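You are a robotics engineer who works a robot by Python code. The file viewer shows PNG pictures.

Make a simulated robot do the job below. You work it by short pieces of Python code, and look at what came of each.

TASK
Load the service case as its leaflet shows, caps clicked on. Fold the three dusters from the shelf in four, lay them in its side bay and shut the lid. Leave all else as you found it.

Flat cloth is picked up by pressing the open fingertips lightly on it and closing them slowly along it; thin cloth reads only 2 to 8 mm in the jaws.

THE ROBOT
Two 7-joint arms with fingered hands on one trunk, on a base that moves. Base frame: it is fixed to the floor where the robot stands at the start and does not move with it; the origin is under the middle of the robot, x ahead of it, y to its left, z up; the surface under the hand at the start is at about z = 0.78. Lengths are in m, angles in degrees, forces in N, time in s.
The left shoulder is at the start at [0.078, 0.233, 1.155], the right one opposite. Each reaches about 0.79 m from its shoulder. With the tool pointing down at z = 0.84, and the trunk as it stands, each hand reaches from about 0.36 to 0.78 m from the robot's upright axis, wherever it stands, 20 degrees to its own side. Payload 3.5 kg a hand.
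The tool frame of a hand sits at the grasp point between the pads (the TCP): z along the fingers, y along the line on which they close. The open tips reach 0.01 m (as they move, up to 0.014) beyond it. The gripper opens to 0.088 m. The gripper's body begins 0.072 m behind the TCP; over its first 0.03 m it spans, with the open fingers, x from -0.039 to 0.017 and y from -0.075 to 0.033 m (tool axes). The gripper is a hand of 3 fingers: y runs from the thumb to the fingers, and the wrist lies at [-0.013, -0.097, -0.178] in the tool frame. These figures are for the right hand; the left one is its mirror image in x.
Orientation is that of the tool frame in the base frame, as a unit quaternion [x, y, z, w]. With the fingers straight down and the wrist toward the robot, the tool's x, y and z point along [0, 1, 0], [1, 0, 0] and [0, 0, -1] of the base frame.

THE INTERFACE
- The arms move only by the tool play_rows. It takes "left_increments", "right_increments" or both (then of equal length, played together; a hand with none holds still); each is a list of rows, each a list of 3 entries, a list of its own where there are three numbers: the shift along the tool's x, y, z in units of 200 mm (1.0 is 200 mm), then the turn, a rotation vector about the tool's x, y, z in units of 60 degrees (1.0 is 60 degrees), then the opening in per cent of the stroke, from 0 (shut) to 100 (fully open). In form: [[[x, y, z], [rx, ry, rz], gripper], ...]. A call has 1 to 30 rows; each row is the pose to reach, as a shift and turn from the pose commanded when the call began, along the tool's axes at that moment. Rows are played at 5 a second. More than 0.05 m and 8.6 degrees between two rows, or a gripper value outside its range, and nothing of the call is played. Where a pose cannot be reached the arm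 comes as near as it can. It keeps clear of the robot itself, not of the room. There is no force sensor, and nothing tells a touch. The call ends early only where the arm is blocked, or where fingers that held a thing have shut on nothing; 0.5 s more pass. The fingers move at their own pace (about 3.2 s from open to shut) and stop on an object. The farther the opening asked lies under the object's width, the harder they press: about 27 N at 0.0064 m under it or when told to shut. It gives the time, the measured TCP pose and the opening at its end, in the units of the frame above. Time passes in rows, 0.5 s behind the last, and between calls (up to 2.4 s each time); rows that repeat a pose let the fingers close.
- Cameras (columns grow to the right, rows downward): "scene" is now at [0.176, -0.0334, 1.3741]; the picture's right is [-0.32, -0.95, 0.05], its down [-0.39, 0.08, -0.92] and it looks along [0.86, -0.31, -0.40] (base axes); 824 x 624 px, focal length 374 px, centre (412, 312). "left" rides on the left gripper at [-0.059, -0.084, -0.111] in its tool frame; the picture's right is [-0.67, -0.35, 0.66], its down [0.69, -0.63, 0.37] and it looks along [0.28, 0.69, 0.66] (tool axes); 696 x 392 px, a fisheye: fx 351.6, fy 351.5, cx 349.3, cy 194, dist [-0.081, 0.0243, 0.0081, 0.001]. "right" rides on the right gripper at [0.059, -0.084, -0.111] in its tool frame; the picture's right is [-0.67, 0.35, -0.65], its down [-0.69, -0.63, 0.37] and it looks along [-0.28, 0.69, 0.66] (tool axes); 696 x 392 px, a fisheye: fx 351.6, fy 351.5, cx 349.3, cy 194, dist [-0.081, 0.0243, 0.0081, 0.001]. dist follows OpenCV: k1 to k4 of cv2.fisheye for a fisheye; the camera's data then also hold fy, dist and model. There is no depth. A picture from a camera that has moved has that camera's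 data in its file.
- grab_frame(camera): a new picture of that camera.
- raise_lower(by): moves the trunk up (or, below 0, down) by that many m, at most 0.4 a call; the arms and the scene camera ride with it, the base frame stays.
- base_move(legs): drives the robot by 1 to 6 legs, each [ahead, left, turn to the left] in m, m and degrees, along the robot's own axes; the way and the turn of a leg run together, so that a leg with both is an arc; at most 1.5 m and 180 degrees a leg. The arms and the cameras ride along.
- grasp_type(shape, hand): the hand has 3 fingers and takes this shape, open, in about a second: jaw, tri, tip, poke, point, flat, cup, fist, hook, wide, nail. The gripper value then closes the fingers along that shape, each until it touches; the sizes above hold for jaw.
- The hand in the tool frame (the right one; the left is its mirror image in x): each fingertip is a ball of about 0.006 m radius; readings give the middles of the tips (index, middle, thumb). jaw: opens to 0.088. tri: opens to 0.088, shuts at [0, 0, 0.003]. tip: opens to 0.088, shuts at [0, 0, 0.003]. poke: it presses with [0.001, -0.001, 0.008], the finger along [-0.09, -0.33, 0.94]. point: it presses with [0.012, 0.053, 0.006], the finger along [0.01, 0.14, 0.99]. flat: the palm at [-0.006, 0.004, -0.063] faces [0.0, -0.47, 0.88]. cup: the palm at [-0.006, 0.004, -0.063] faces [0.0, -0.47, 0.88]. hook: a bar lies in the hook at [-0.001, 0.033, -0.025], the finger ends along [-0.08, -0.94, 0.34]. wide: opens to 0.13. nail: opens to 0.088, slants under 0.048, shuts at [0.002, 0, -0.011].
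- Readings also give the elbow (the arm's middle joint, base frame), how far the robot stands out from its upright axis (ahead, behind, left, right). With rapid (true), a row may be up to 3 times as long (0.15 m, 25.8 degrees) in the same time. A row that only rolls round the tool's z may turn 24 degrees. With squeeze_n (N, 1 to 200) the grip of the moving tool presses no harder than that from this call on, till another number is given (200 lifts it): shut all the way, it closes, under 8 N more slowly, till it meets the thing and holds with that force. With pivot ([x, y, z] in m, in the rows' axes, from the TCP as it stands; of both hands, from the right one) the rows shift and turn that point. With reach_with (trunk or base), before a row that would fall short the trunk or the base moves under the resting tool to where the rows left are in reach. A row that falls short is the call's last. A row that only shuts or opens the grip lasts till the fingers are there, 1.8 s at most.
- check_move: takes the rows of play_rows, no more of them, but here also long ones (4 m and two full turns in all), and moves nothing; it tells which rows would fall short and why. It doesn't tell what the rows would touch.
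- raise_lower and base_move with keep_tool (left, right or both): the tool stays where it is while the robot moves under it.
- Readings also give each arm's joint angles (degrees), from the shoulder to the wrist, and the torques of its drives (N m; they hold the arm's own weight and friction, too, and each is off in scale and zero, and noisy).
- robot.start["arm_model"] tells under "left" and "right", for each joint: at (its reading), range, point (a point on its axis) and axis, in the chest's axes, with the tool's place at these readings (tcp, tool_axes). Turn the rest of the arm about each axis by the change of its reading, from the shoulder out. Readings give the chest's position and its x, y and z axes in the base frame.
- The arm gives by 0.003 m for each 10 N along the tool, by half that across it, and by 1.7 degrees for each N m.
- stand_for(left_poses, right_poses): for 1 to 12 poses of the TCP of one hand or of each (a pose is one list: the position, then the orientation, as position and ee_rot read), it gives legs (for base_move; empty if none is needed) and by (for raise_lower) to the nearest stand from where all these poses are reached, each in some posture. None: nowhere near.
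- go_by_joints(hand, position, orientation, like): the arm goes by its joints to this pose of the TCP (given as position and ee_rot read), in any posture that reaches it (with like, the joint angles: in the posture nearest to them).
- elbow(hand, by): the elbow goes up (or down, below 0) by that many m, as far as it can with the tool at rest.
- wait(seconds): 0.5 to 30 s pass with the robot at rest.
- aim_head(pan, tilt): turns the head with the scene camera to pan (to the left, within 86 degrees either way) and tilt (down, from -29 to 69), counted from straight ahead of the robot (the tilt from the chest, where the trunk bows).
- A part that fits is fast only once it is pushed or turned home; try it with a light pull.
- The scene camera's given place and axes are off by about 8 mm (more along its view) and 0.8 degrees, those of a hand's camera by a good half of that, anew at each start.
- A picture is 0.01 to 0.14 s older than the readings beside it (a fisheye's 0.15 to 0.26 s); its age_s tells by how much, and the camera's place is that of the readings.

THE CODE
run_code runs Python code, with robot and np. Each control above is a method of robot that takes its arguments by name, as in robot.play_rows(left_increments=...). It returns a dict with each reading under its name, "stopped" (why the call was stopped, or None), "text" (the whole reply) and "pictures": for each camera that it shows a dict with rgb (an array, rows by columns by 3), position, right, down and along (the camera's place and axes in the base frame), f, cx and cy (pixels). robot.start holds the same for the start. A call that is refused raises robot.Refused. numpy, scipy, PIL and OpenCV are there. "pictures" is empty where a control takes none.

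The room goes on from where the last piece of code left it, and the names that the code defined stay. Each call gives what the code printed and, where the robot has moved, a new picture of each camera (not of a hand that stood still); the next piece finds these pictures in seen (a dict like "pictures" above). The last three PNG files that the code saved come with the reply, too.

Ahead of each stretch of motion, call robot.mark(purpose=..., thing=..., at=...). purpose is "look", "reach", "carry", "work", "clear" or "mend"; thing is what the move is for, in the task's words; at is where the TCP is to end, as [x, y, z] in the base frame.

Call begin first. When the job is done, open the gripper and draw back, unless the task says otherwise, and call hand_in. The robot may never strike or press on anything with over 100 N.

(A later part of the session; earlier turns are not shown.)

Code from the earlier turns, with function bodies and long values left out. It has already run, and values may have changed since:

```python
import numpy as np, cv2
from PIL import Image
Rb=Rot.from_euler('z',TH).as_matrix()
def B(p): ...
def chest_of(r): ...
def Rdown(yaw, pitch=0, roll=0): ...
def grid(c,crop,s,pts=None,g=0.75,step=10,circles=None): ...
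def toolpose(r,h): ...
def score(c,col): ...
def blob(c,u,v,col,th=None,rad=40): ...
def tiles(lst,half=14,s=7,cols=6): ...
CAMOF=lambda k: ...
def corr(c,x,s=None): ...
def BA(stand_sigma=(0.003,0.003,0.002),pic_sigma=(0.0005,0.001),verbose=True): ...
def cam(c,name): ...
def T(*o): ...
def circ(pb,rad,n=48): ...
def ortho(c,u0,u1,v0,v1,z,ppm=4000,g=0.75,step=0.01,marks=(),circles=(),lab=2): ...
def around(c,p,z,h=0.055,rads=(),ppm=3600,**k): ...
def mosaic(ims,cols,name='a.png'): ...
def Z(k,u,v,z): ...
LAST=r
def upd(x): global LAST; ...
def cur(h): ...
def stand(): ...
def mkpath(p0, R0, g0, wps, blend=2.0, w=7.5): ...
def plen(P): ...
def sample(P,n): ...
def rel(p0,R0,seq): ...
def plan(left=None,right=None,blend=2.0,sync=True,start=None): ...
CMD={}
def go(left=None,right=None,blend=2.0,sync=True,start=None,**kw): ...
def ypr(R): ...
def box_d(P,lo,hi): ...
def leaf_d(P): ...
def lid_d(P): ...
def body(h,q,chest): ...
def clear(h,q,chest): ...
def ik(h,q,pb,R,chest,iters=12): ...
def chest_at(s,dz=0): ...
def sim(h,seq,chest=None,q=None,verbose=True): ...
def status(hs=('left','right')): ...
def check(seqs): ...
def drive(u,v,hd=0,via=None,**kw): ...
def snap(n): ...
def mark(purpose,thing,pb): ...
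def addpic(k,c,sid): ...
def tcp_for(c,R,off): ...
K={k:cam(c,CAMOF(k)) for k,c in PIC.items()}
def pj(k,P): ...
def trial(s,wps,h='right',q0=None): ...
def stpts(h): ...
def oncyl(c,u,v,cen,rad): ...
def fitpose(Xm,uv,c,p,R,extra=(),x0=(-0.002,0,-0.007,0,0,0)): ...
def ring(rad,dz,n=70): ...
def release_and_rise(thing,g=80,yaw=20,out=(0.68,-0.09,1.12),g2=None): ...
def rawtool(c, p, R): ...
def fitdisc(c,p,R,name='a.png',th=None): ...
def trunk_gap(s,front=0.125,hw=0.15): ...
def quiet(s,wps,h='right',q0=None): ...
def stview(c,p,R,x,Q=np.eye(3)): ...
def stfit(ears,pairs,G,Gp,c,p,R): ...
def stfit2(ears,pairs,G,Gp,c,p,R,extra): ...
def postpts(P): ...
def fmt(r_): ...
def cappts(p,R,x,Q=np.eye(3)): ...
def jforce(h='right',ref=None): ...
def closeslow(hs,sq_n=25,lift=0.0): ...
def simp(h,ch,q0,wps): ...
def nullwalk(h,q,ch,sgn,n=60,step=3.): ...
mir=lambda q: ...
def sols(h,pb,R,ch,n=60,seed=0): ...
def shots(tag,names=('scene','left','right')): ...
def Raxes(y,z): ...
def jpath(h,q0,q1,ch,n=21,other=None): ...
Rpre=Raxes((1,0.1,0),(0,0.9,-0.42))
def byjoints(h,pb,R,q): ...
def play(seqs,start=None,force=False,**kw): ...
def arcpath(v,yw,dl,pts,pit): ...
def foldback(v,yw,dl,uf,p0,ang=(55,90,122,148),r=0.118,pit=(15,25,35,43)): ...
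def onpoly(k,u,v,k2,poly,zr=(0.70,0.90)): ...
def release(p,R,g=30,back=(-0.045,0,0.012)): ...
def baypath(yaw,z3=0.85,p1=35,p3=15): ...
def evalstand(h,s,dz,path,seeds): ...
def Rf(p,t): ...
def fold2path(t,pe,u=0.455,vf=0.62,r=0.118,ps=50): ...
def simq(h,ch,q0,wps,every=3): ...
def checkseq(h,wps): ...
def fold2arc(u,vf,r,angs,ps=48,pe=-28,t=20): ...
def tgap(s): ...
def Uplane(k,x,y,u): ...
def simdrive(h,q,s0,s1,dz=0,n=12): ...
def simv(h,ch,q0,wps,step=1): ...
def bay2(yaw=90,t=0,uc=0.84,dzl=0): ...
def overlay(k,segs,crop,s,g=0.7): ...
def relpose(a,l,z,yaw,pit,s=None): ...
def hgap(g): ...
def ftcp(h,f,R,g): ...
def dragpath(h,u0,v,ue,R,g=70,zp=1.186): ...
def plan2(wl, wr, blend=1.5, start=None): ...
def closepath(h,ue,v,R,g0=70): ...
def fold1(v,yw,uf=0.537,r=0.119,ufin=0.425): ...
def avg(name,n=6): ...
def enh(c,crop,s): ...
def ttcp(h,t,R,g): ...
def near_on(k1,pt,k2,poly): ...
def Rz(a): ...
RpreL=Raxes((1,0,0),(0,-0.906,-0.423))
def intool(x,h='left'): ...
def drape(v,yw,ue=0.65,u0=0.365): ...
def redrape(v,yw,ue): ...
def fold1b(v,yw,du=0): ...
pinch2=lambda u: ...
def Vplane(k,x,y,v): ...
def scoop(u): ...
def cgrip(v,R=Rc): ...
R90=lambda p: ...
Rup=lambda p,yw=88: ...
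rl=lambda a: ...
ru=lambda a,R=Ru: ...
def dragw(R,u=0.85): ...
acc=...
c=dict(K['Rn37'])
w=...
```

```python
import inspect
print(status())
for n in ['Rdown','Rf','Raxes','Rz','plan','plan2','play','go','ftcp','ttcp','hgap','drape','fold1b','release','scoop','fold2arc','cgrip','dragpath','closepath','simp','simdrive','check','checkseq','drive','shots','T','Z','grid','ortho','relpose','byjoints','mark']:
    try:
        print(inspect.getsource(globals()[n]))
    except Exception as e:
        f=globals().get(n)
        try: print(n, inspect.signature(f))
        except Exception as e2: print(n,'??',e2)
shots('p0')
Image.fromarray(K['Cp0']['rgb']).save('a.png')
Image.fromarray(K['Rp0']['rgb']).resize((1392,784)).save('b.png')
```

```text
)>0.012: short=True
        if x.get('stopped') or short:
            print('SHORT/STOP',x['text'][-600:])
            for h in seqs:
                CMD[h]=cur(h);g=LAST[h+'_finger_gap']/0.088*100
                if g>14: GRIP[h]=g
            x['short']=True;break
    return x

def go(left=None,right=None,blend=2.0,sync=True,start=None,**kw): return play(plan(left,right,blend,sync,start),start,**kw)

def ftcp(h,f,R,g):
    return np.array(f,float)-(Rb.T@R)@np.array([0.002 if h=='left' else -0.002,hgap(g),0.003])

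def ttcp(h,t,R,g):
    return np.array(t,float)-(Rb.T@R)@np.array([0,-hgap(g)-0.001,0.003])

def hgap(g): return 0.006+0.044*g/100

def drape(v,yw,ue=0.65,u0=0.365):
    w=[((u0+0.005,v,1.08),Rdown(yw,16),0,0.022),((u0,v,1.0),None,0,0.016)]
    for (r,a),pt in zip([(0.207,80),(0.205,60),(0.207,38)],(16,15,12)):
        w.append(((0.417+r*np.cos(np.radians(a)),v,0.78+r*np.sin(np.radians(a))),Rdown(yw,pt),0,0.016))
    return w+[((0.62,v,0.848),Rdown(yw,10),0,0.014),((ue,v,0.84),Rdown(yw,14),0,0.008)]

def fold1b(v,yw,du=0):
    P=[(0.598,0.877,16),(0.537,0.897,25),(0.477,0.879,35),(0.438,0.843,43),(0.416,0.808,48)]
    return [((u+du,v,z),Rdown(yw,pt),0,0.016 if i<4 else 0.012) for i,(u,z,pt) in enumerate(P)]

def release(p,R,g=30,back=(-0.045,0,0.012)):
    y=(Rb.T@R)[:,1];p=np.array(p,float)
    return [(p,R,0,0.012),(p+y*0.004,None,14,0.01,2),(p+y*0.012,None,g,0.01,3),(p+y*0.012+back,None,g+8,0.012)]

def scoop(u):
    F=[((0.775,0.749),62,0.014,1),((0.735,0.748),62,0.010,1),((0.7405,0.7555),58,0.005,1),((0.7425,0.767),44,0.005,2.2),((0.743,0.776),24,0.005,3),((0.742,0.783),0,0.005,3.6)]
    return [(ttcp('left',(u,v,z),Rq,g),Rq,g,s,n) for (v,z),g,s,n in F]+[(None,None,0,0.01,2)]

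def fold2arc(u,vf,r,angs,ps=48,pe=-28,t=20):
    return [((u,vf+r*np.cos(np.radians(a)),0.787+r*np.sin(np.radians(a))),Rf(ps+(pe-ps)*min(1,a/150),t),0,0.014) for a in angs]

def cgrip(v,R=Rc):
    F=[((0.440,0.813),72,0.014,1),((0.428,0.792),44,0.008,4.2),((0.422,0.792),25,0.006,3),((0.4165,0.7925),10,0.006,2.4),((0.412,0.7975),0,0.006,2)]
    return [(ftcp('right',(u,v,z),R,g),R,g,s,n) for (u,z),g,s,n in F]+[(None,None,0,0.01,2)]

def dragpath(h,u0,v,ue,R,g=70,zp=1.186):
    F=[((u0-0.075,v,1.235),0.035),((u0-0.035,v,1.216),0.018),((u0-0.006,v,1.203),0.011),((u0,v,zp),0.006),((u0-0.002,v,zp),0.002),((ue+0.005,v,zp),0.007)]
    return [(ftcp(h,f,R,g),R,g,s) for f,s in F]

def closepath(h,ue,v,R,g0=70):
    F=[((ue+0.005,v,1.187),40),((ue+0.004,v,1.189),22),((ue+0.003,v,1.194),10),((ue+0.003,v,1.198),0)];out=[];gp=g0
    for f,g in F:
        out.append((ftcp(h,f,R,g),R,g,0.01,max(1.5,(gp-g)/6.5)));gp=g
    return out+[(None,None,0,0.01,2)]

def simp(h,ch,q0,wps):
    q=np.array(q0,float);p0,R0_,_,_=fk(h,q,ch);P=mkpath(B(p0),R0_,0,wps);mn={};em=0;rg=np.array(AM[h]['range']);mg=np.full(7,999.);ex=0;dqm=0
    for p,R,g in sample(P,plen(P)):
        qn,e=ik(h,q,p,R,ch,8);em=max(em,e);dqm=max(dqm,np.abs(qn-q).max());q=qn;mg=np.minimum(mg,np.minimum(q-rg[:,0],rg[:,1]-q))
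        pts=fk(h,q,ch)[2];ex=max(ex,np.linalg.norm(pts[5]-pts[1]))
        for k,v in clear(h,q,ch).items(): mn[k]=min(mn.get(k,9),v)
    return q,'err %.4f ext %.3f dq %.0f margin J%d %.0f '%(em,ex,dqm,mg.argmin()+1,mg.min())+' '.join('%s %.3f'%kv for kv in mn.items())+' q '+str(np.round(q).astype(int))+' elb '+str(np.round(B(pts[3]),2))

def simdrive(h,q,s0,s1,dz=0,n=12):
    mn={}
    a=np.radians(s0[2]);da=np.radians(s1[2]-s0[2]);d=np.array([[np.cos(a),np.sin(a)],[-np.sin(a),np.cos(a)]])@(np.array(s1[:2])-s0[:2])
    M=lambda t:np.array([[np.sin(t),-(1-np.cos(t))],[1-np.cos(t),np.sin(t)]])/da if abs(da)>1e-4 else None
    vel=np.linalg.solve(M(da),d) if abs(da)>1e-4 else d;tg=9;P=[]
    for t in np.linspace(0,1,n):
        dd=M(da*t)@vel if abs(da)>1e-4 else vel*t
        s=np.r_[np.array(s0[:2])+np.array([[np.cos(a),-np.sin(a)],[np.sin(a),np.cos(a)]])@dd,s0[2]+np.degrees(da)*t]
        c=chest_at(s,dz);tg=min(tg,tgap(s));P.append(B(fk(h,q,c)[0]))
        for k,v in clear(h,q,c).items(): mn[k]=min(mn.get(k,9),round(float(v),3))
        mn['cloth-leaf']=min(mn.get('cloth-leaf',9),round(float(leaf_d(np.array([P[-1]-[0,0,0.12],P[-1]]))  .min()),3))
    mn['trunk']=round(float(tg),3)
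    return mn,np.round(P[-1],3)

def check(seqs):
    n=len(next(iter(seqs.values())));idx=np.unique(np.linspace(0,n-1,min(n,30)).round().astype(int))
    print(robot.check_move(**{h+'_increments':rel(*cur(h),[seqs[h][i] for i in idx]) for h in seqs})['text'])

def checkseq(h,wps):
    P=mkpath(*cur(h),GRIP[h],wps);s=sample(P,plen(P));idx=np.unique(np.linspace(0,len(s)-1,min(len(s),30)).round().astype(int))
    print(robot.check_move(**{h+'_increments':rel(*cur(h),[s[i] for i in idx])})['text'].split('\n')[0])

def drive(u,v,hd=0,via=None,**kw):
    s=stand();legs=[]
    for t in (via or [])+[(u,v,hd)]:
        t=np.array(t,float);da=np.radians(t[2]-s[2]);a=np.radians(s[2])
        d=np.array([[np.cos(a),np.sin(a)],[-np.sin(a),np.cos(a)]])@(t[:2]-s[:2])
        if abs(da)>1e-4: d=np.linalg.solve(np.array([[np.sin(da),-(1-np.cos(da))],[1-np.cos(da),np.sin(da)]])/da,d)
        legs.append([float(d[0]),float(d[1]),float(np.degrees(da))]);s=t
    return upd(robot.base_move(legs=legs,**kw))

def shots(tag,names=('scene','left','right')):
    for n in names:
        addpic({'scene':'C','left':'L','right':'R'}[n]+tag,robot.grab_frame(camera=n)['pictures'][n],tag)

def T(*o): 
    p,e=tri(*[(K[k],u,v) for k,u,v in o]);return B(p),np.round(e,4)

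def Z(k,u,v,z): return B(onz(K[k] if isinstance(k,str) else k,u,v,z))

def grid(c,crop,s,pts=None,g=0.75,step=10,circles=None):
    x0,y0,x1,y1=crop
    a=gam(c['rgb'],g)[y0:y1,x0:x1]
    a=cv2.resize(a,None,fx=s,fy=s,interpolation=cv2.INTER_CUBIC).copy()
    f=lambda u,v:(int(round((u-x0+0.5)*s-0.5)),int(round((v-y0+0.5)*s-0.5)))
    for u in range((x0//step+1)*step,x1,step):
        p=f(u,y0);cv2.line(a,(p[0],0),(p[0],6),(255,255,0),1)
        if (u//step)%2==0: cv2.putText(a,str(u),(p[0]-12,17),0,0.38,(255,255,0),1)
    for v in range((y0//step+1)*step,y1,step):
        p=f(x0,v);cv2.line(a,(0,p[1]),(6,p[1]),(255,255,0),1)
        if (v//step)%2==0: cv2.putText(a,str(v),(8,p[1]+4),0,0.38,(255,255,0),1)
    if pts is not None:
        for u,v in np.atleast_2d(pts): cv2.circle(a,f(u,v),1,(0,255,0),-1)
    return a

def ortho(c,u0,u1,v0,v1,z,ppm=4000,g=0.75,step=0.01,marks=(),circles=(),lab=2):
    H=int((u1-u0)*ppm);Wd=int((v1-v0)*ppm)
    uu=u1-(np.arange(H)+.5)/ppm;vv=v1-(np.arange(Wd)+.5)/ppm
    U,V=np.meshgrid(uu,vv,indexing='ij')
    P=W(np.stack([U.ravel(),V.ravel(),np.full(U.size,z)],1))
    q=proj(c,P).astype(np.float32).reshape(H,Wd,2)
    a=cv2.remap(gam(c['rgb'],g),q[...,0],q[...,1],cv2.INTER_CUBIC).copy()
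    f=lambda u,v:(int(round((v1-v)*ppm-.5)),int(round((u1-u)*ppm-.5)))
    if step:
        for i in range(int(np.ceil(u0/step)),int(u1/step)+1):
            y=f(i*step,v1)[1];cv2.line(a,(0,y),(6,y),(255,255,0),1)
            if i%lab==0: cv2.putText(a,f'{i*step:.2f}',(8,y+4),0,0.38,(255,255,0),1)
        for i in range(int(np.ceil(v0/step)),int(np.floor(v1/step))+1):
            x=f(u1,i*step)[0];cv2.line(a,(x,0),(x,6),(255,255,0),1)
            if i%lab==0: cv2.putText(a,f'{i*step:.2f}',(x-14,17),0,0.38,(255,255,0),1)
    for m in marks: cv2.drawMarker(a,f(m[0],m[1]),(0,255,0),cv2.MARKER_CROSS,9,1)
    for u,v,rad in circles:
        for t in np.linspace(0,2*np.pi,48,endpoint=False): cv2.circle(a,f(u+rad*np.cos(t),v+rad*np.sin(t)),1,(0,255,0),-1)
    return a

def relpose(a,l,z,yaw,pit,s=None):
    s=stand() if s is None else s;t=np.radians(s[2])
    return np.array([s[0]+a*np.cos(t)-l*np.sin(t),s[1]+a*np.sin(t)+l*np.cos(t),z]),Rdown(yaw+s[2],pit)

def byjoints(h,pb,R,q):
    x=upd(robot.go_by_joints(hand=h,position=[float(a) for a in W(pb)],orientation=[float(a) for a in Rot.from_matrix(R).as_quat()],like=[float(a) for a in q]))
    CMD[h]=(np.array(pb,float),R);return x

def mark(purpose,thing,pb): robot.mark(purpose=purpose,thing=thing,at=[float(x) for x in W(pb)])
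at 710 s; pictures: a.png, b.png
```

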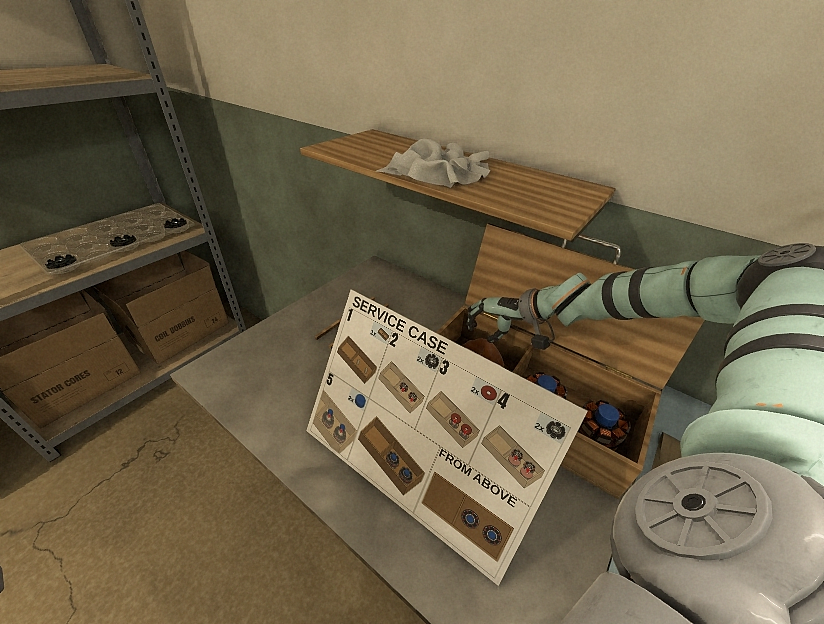

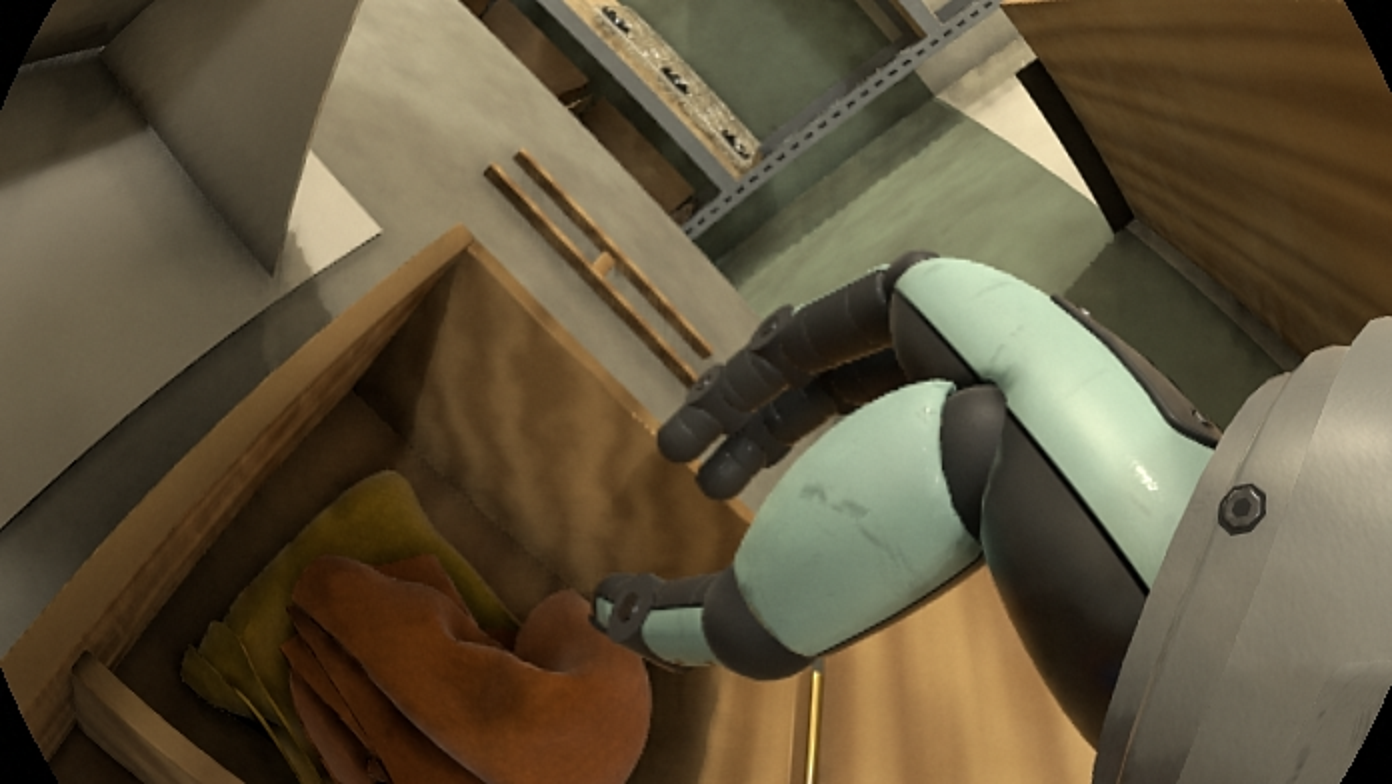

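```python
print(status())
print(np.round(Rb.T@Rpre,3),np.round(Rb.T@RpreL,3))
print([k for k in K][-30:])
Image.fromarray(grid(K['Rp0'],(60,200,380,392),4,g=0.55)).save('b.png')
```

```text
t 710.1 stand [ 0.1842 -0.1004 71.7   ] travel [-0.292, 0.163] out [0.56, 0.26, 0.45, 0.63]
left [0.1565 0.4575 1.0301] ypr [66.7 35.   0. ] gap 0.0317 elbow [-0.1308  0.1578  0.97  ] q [20.1, 30.7, -14.2, 126.1, 24.7, -76.1, 54.2]
   tips [[-0.0051, 0.0221, 0.0032], [0.0087, 0.0211, 0.0028], [0.0003, -0.0227, 0.0024]] {'leaf': 0.42, 'lid': 0.777, 'shelf': 0.671, 'table': 0.36, 'case': 0.586}
right [0.8281 0.1844 0.9258] ypr [90.3 16.2 -0.3] gap 0.0321 elbow [ 0.7235 -0.1601  1.242 ] q [46.6, 95.0, -80.3, 84.1, 6.7, 21.1, 73.2]
   tips [[0.0048, 0.0209, 0.003], [-0.0098, 0.0216, 0.0033], [-0.0007, -0.0228, 0.0018]] {'leaf': 0.097, 'lid': 0.083, 'shelf': 0.041, 'table': 0.193, 'case': 0.093}
None
[[-0.042  0.999  0.   ]
 [ 0.423  0.018  0.906]
 [ 0.905  0.038 -0.423]] [[ 0.     1.     0.   ]
 [ 0.423  0.    -0.906]
 [-0.906  0.    -0.423]]
['Rn26', 'Cn27', 'Rn27', 'Cn28', 'Rn28', 'Cn29', 'Rn29', 'Cn30', 'Rn30', 'Cn31', 'Rn31', 'Cn32', 'Rn32', 'Cn33', 'Rn33', 'Cn34', 'Rn34', 'Cn35', 'Rn35', 'Cn36', 'Rn36', 'Cn37', 'Rn37', 'Cn38', 'Rn38', 'Cn39', 'Rn39', 'Cp0', 'Lp0', 'Rp0']
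at 710 s; pictures: b.png
```

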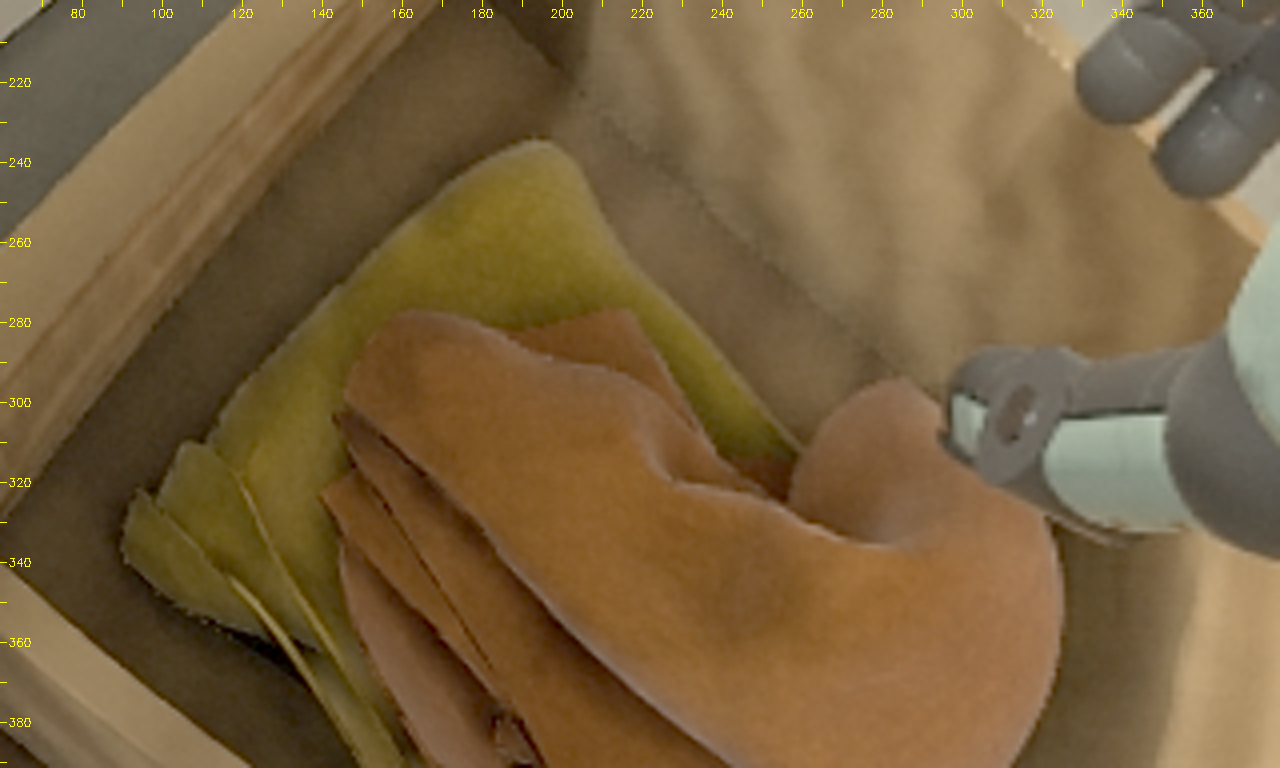

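```python
for k in ['Rn36','Rn37','Rn38','Rn39','Rp0']:
    print(k,B(np.array(K[k]['position'])))
mosaic([grid(K[k],(60,160,420,392),2,g=0.55) for k in ['Rn37','Rn38','Rn39','Rp0']],2,'a.png')
Image.fromarray(grid(K['Cp0'],(430,280,570,400),7,g=0.55)).save('b.png')
```

```text
Rn36 [0.7854 0.1135 0.9344]
Rn37 [0.7844 0.099  0.9593]
Rn38 [0.7836 0.0742 0.967 ]
Rn39 [0.7687 0.0711 1.0116]
Rp0 [0.7687 0.0711 1.0116]
at 710 s; pictures: a.png, b.png
```

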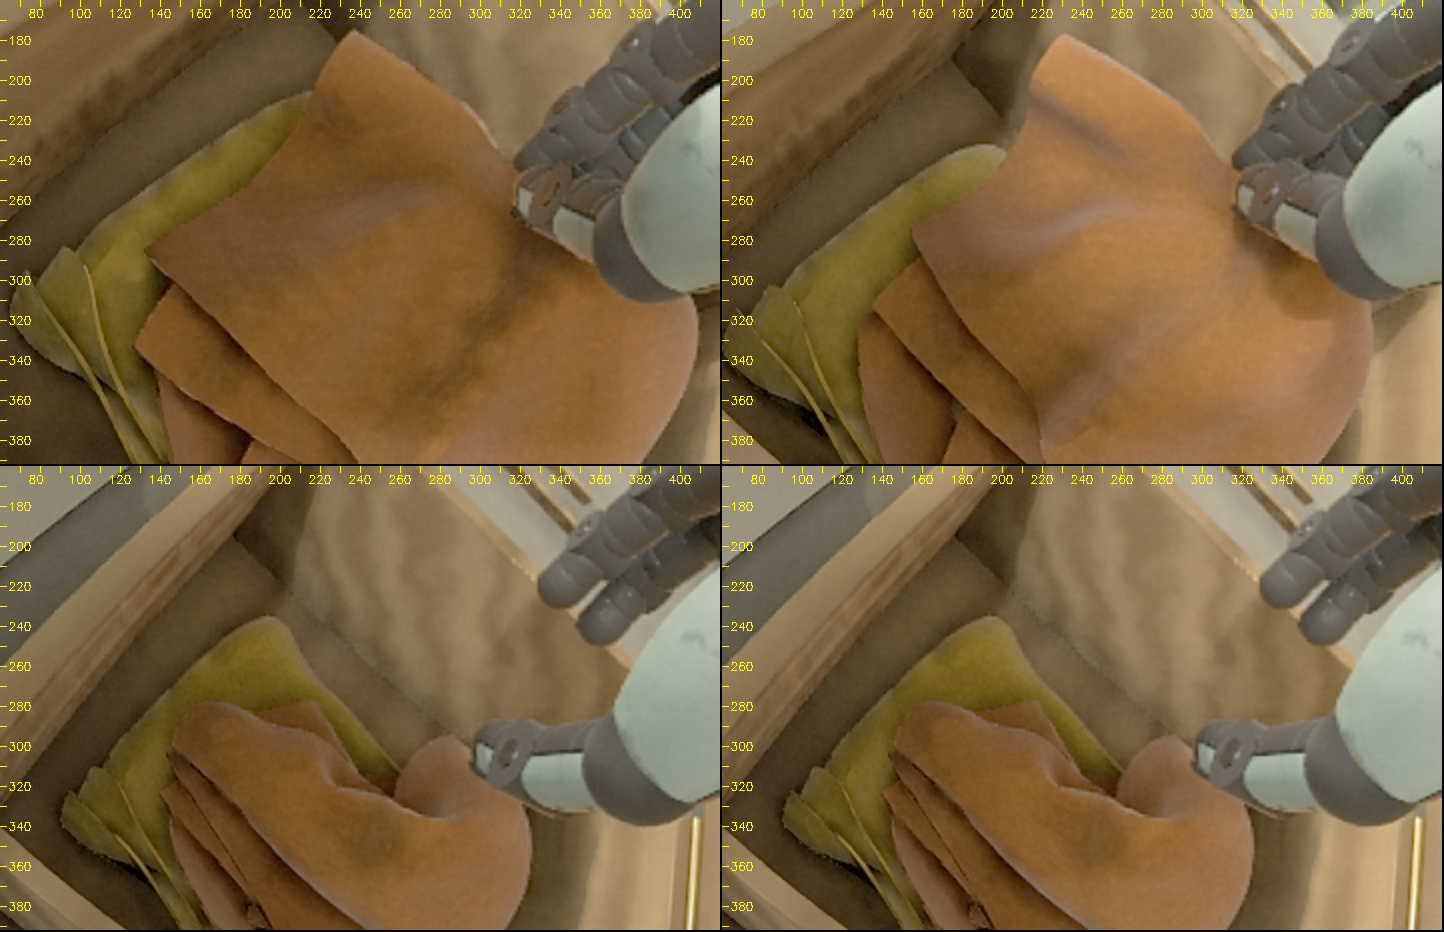

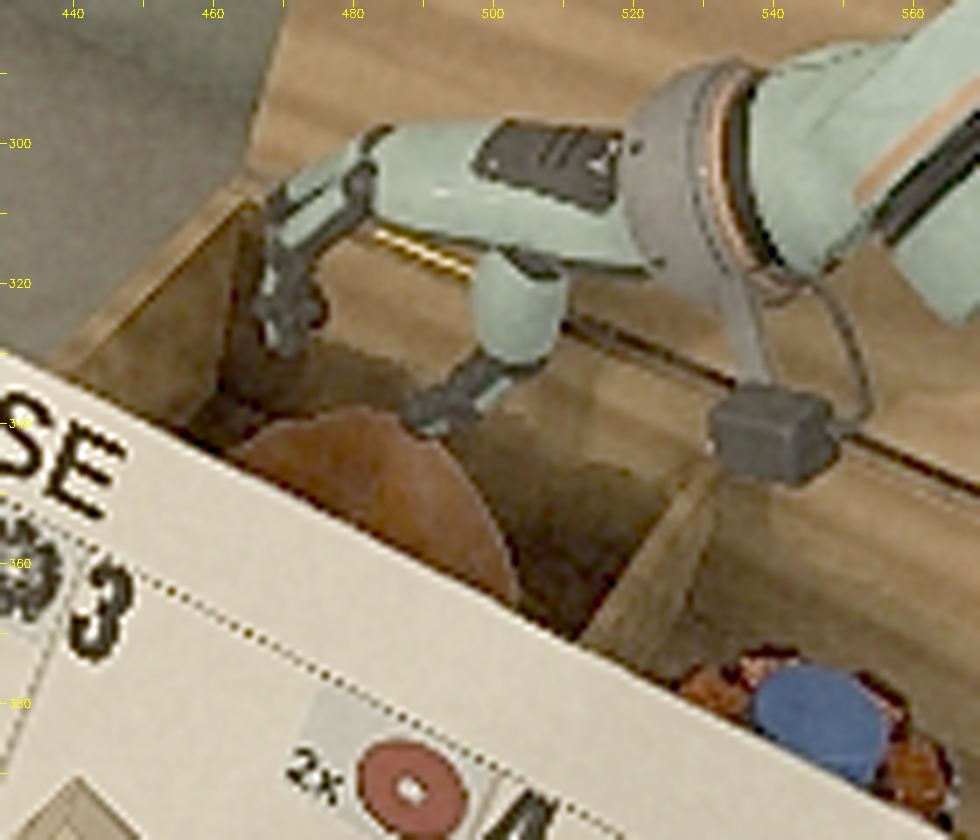

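```python
for nm,pt in dict(c1=(144,302),r1=(165,280),r2=(215,293),e1=(185,338),e2=(240,390),c2=(141,323),top=(250,350)).items():
    print(nm,[np.round(Z('Rp0',*pt,z),3) for z in (0.815,0.83,0.845)])
print(T(('Rn38',137,313),('Rp0',141,323)))
print(T(('Rn38',129,325),('Rp0',145,338)))
print(T(('Rn38',97,287),('Rp0',105,311)))
```

```text
c1 [array([0.781, 0.164, 0.815]), array([0.78 , 0.157, 0.83 ]), array([0.779, 0.15 , 0.845])]
r1 [array([0.783, 0.187, 0.815]), array([0.782, 0.178, 0.83 ]), array([0.781, 0.17 , 0.845])]
r2 [array([0.816, 0.207, 0.815]), array([0.813, 0.196, 0.83 ]), array([0.809, 0.186, 0.845])]
e1 [array([0.814, 0.163, 0.815]), array([0.81 , 0.156, 0.83 ]), array([0.807, 0.149, 0.845])]
e2 [array([0.861, 0.154, 0.815]), array([0.854, 0.148, 0.83 ]), array([0.847, 0.141, 0.845])]
c2 [array([0.786, 0.151, 0.815]), array([0.785, 0.145, 0.83 ]), array([0.783, 0.139, 0.845])]
top [array([0.857, 0.186, 0.815]), array([0.85 , 0.177, 0.83 ]), array([0.844, 0.168, 0.845])]
(array([0.785 , 0.1381, 0.8501]), array([0.0022, 0.0022]))
(array([0.7874, 0.1289, 0.8578]), array([0.0002, 0.0002]))
(array([0.7685, 0.1266, 0.8609]), array([0.0033, 0.0033]))
at 710 s; pictures: none, as the robot has not moved
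```

```python
w=[((0.806,0.176,0.868),Rdown(90,8),58,0.016)]
print(simp('right',chest_of(LAST),LAST['right_joint angles'],w+[((0.80,0.175,0.822),Rdown(90,4),58,0.012)])[1])
mark('mend','orange duster',(0.80,0.175,0.822))
go(right=w)
shots('p1',('scene','right'))
status(('right',))
Image.fromarray(grid(K['Rp1'],(60,130,460,392),3,g=0.55)).save('b.png')
```

```text
err 0.0001 ext 0.493 dq 3 margin J3 52 leaf 0.077 lid 0.084 shelf 0.043 table 0.095 case -0.005 q [ 53  83 -95  78  -1  14  85] elb [ 0.72 -0.11  1.2 ]
t 711.5 stand [ 0.1842 -0.1004 71.7   ] travel [-0.292, 0.163] out [0.56, 0.26, 0.45, 0.61]
right [0.8064 0.1759 0.8681] ypr [89.8  8.   0.2] gap 0.0488 elbow [ 0.7254 -0.1368  1.228 ] q [52.7, 89.9, -91.5, 84.0, 0.4, 14.8, 83.0]
   tips [[0.0053, 0.0306, 0.0031], [-0.0082, 0.0311, 0.0036], [0.0002, -0.0315, 0.001]] {'leaf': 0.094, 'lid': 0.092, 'shelf': 0.073, 'table': 0.141, 'case': 0.041}
at 712 s; pictures: scene, right, b.png
```

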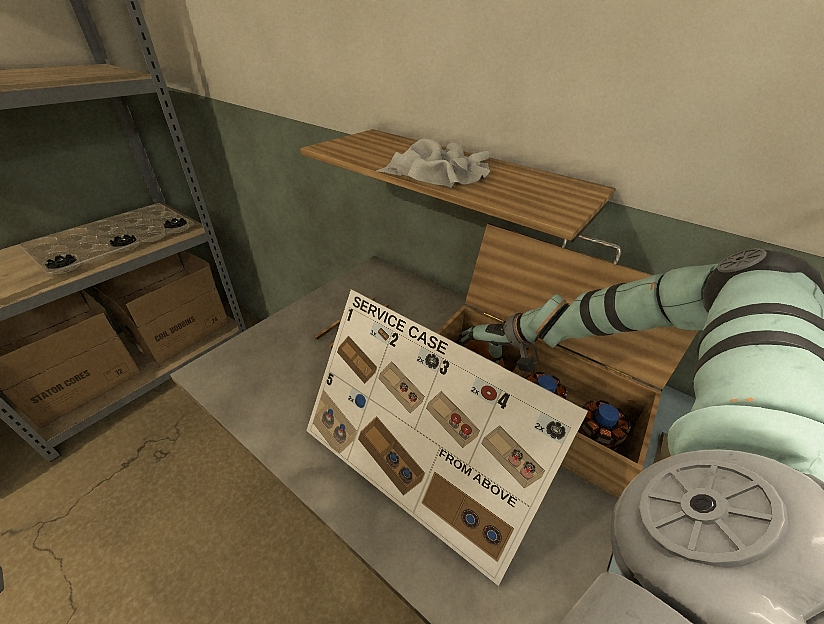

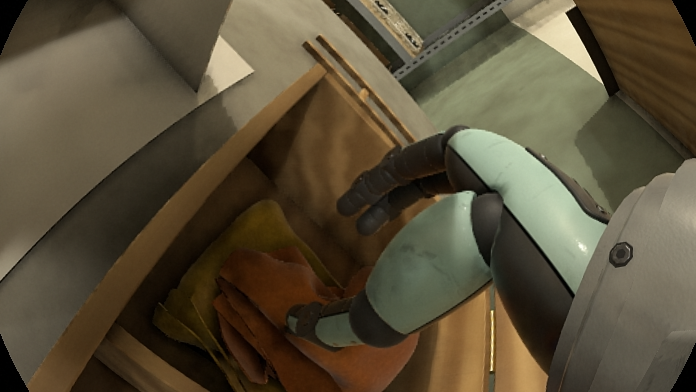

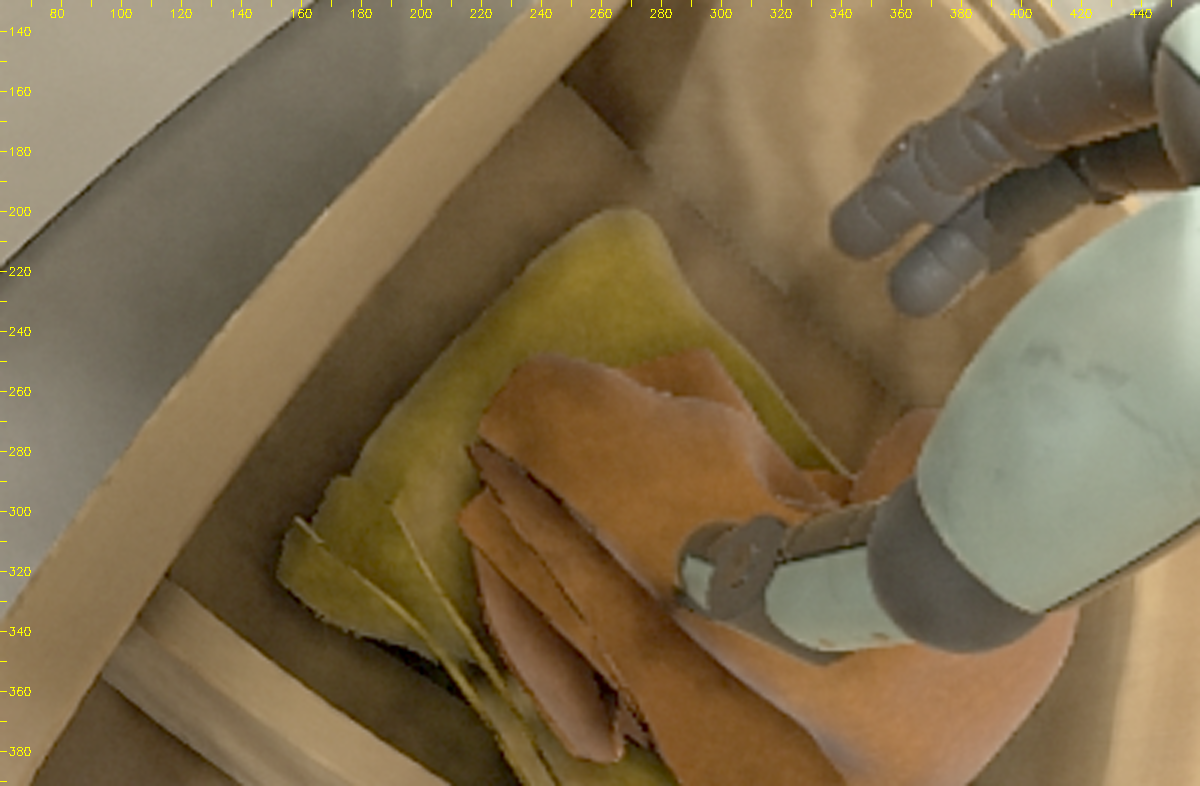

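```python
print('c1',T(('Rp0',146,296),('Rp1',219,273)))
print('c1b',T(('Rp0',143,303),('Rp1',216,280)))
print('c2',T(('Rp0',140,323),('Rp1',212,302)))
print('far corner',T(('Rp0',216,277),('Rp1',295,247)))
print('yellow corner',T(('Rp0',94,322),('Rp1',158,302)))
print('ridge',T(('Rp0',163,277),('Rp1',240,248)))
print('dent',T(('Rp0',229,321),('Rp1',322,297)))
```

```text
c1 (array([0.7813, 0.178 , 0.7921]), array([0.0018, 0.0018]))
c1b (array([0.7822, 0.1726, 0.7919]), array([0.0013, 0.0013]))
c2 (array([0.7882, 0.1613, 0.7871]), array([0.0009, 0.0009]))
far corner (array([0.8176, 0.2366, 0.7884]), array([0.0014, 0.0014]))
yellow corner (array([0.7629, 0.1391, 0.7856]), array([0.0005, 0.0005]))
ridge (array([0.7829, 0.1976, 0.7972]), array([0.001, 0.001]))
dent (array([0.8305, 0.1864, 0.8277]), array([0.0008, 0.0008]))
at 712 s; pictures: none, as the robot has not moved
```

```python
w=[((0.805,0.186,0.819),Rdown(90,3),56,0.012),((0.805,0.186,0.818),None,0,0.01,9),(None,None,0,0.01,2),((0.807,0.186,0.868),Rdown(90,8),0,0.012)]
print(simp('right',chest_of(LAST),LAST['right_joint angles'],w)[1])
go(right=w,blend=0.8)
shots('p2',('scene','right'))
status(('right',))
Image.fromarray(grid(K['Rp2'],(60,130,460,392),3,g=0.55)).save('b.png')
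```

```text
err 0.0002 ext 0.504 dq 2 margin J3 48 leaf 0.076 lid 0.079 shelf 0.067 table 0.092 case -0.008 q [ 55  88 -94  81  -1  15  85] elb [ 0.73 -0.13  1.22]
STOPPED: stopped in row 7 (right hand): the held thing left the tool; the commanded pose is now the measured one
SHORT/STOP .4, 81.0, -99.4, 75.1, -2.2, 14.8, 87.2]
right_joint torques: [7.76, 8.07, 4.23, -1.03, 0.04, 0.11, 0.13]
right_elbow: [0.711, -0.163, 1.201]
right joints allow a turn about the tool's z of: [160.0, -60.0]
trunk travel left (down, up): [-0.291, 0.163]
robot x, y, heading: [0.1743, -0.1167, 66.5]
stands out: [0.56, 0.26, 0.45, 0.6]
chest position: [0.1705, -0.1254, 1.2158]
chest axes: [[0.4007, 0.9132, -0.0741], [-0.9157, 0.4019, 0.001], [0.0307, 0.0674, 0.9973]]
head pan, tilt: [-35.1, 35.0]
stopped in row 7 (right hand): the held thing left the tool; the commanded pose is now the measured one
t 713.8 stand [ 0.1842 -0.1004 71.7   ] travel [-0.291, 0.163] out [0.56, 0.26, 0.45, 0.6]
right [0.8057 0.1859 0.8186] ypr [90.   2.8 -0.3] gap 0.031 elbow [ 0.7228 -0.0979  1.201 ] q [56.4, 81.0, -99.4, 75.1, -2.2, 14.8, 87.2]
   tips [[0.0049, 0.0243, 0.003], [-0.0087, 0.0232, 0.0034], [-0.0002, -0.0247, 0.0029]] {'leaf': 0.077, 'lid': 0.081, 'shelf': 0.082, 'table': 0.094, 'case': -0.006}
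at 714 s; pictures: scene, right, b.png
```

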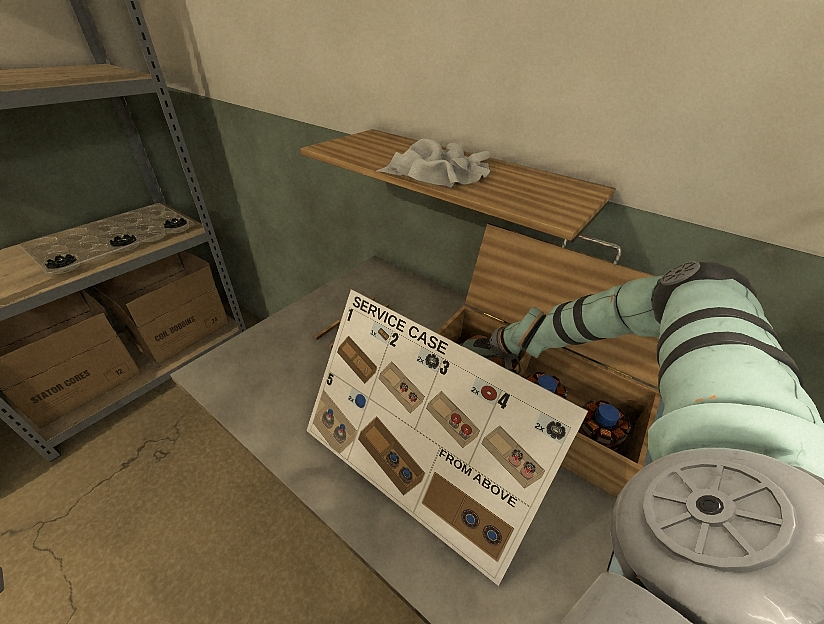

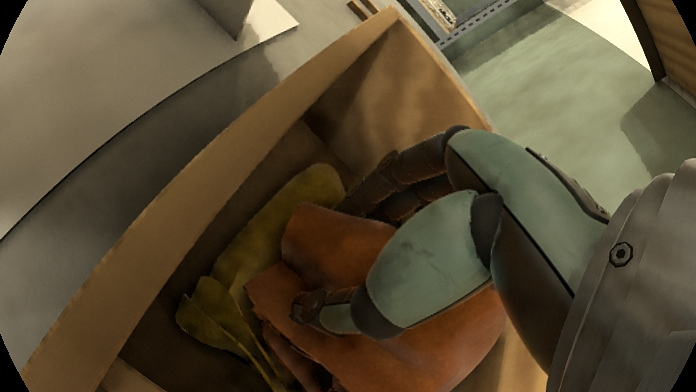

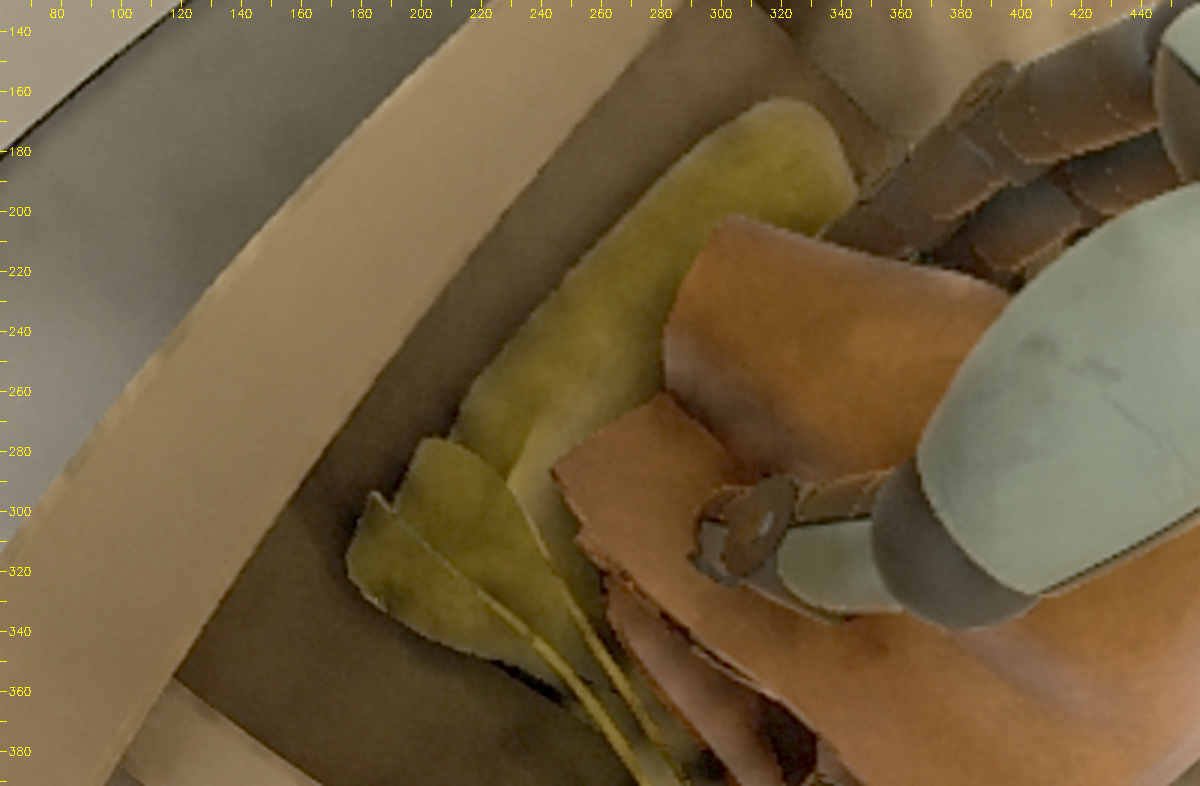

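```python
w=[((0.805,0.186,0.8195),Rdown(90,3),0,0.01,6),(None,None,0,0.01,2),((0.807,0.186,0.868),Rdown(90,8),0,0.012)]
go(right=w,blend=0.8)
shots('p3',('scene','right'))
status(('right',))
Image.fromarray(grid(K['Rp3'],(60,130,460,392),3,g=0.55)).save('b.png')
```

```text
t 717.5 stand [ 0.1842 -0.1004 71.7   ] travel [-0.291, 0.163] out [0.56, 0.26, 0.45, 0.61]
right [0.8074 0.1861 0.8684] ypr [89.9  8.   0. ] gap 0.0046 elbow [ 0.7256 -0.1278  1.226 ] q [55.0, 88.6, -93.4, 82.4, -0.3, 15.0, 84.3]
   tips [[0.0048, 0.0072, 0.0024], [-0.0078, 0.0071, 0.0032], [0.002, -0.0053, 0.0014]] {'leaf': 0.095, 'lid': 0.091, 'shelf': 0.067, 'table': 0.141, 'case': 0.041}
at 718 s; pictures: scene, right, b.png
```

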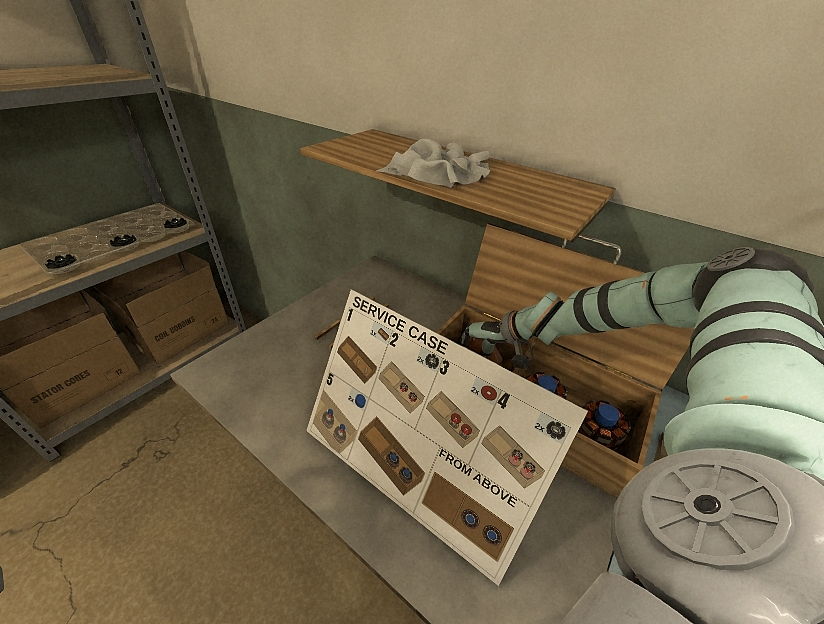

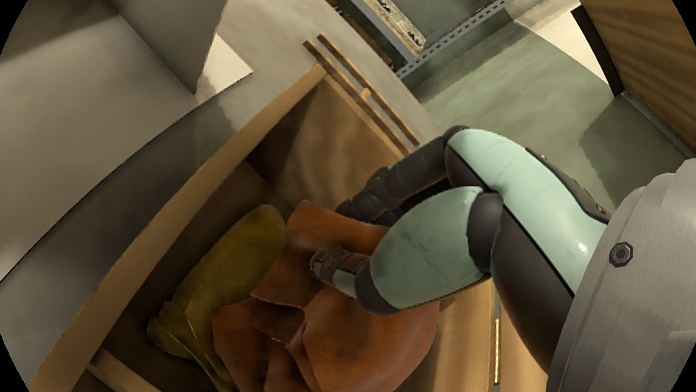

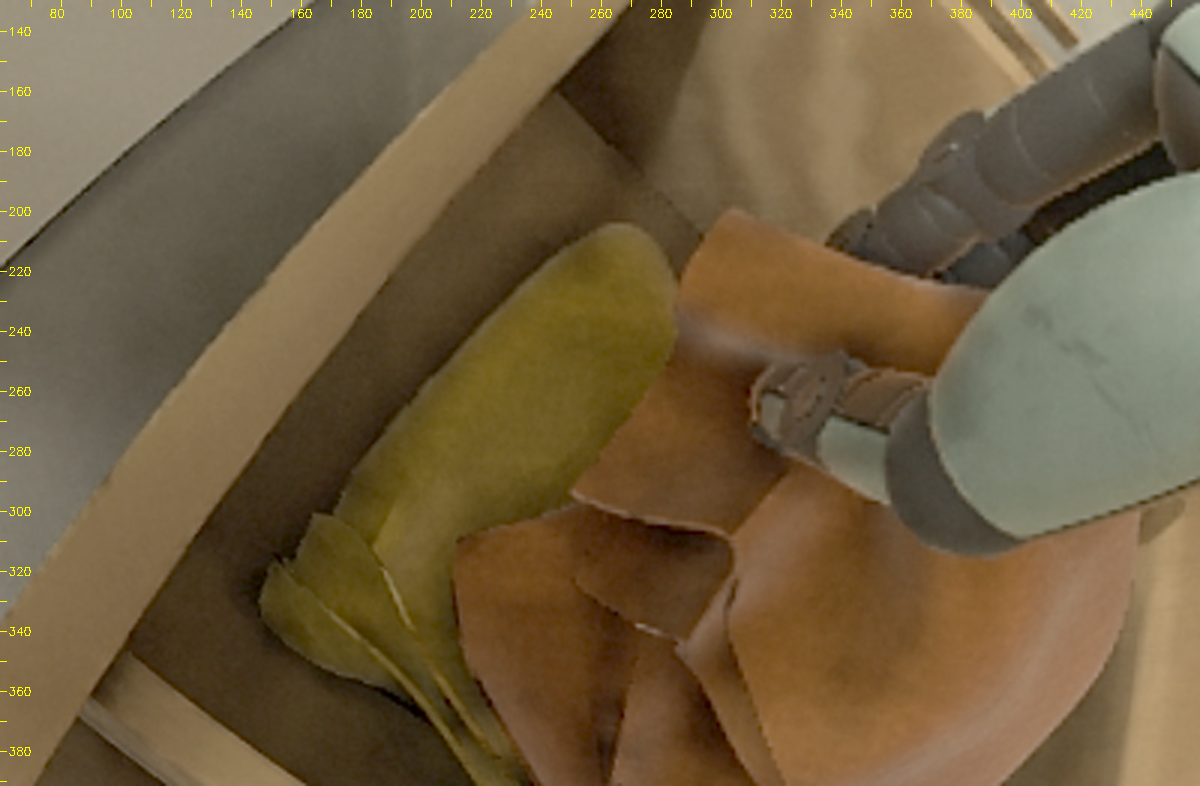

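```python
w=[((0.805,0.183,0.93),Rdown(89,18),0,0.016),((0.785,0.17,1.02),Rdown(82,28),0,0.022),((0.755,0.16,1.12),Rdown(70,40),0,0.028),((0.735,0.17,1.27),Rdown(62,48),0,0.03)]
print(simp('right',chest_of(LAST),LAST['right_joint angles'],w)[1])
w2=w+[((0.70,0.20,1.43),Rdown(60,55),0,0.03)]
print(simp('right',chest_of(LAST),LAST['right_joint angles'],w2)[1])
```

```text
err 0.0002 ext 0.478 dq 29 margin J4 12 leaf 0.040 lid 0.092 shelf 0.042 table 0.145 case 0.045 q [-11  79  44 131  60 -64  68] elb [ 0.7  -0.26  1.18]
err 0.0002 ext 0.478 dq 29 margin J4 12 leaf 0.040 lid 0.092 shelf 0.042 table 0.145 case 0.045 q [ -1 106  47 119  70 -69  80] elb [ 0.7  -0.22  1.31]
at 718 s; pictures: none, as the robot has not moved
```

```python
def stages(h,wps,ch=None,q=None):
    ch=chest_of(LAST) if ch is None else ch;q=LAST[h+'_joint angles'] if q is None else q
    for wp in wps:
        q,s=simp(h,ch,q,[wp]);print(np.round(wp[0],3),s)
    return q
w=[((0.805,0.183,0.93),Rdown(89,18),0,0.016),((0.785,0.17,1.02),Rdown(82,28),0,0.022),((0.755,0.16,1.12),Rdown(70,40),0,0.028),((0.735,0.17,1.27),Rdown(62,48),0,0.03),((0.70,0.20,1.43),Rdown(60,55),0,0.03)]
stages('right',w)
print()
w=[((0.805,0.183,0.93),Rdown(89,18),0,0.016),((0.785,0.175,1.02),Rdown(76,34),0,0.022),((0.765,0.18,1.12),Rdown(62,50),0,0.028),((0.75,0.2,1.27),Rdown(56,62),0,0.03),((0.71,0.24,1.43),Rdown(56,70),0,0.03)]
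stages('right',w)
checkseq('right',w)
```

```text
[0.805 0.183 0.93 ] err 0.0002 ext 0.478 dq 6 margin J2 51 leaf 0.075 lid 0.092 shelf 0.049 table 0.145 case 0.045 q [ 38  96 -70  91  14  15  69] elb [ 0.72 -0.18  1.24]
[0.785 0.17  1.02 ] err 0.0002 ext 0.450 dq 20 margin J1 30 leaf 0.041 lid 0.108 shelf 0.042 table 0.197 case 0.097 q [-36 106   9 105  82  10  11] elb [ 0.7  -0.23  1.29]
[0.755 0.16  1.12 ] err 0.0106 ext 0.397 dq 29 margin J1 0 leaf 0.041 lid 0.169 shelf 0.049 table 0.279 case 0.179 q [-66  93  53 124 164  25 -79] elb [ 0.68 -0.29  1.28]
[0.735 0.17  1.27 ] err 0.2196 ext 0.324 dq 8 margin J1 0 leaf 0.095 lid 0.251 shelf 0.080 table 0.361 case 0.269 q [ -66   90   89  136  164   50 -107] elb [ 0.67 -0.31  1.29]
[0.7  0.2  1.43] err 0.2816 ext 0.305 dq 8 margin J1 0 leaf 0.239 lid 0.335 shelf 0.247 table 0.386 case 0.373 q [ -66  104  114  129  164   75 -130] elb [ 0.69 -0.24  1.33]

[0.805 0.183 0.93 ] err 0.0002 ext 0.478 dq 6 margin J2 51 leaf 0.075 lid 0.092 shelf 0.049 table 0.145 case 0.045 q [ 38  96 -70  91  14  15  69] elb [ 0.72 -0.18  1.24]
[0.785 0.175 1.02 ] err 0.0002 ext 0.449 dq 24 margin J4 34 leaf 0.024 lid 0.109 shelf 0.048 table 0.197 case 0.097 q [-22  80  12 110  46 -13  40] elb [ 0.69 -0.28  1.17]
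[0.765 0.18  1.12 ] err 0.0001 ext 0.378 dq 8 margin J4 16 leaf 0.022 lid 0.178 shelf 0.067 table 0.211 case 0.160 q [-11  55  25 128  31 -44  52] elb [ 0.65 -0.26  1.05]
[0.75 0.2  1.27] err 0.0001 ext 0.308 dq 4 margin J4 11 leaf 0.043 lid 0.226 shelf 0.079 table 0.211 case 0.143 q [  8  61  27 132  33 -66  64] elb [ 0.69 -0.19  1.08]
[0.71 0.24 1.43] err 0.0002 ext 0.330 dq 7 margin J4 12 leaf 0.074 lid 0.219 shelf 0.148 table 0.246 case 0.152 q [ 44  75   8 123  42 -81  73] elb [ 0.72 -0.1   1.2 ]
every row is in reach
at 718 s; pictures: scene
```

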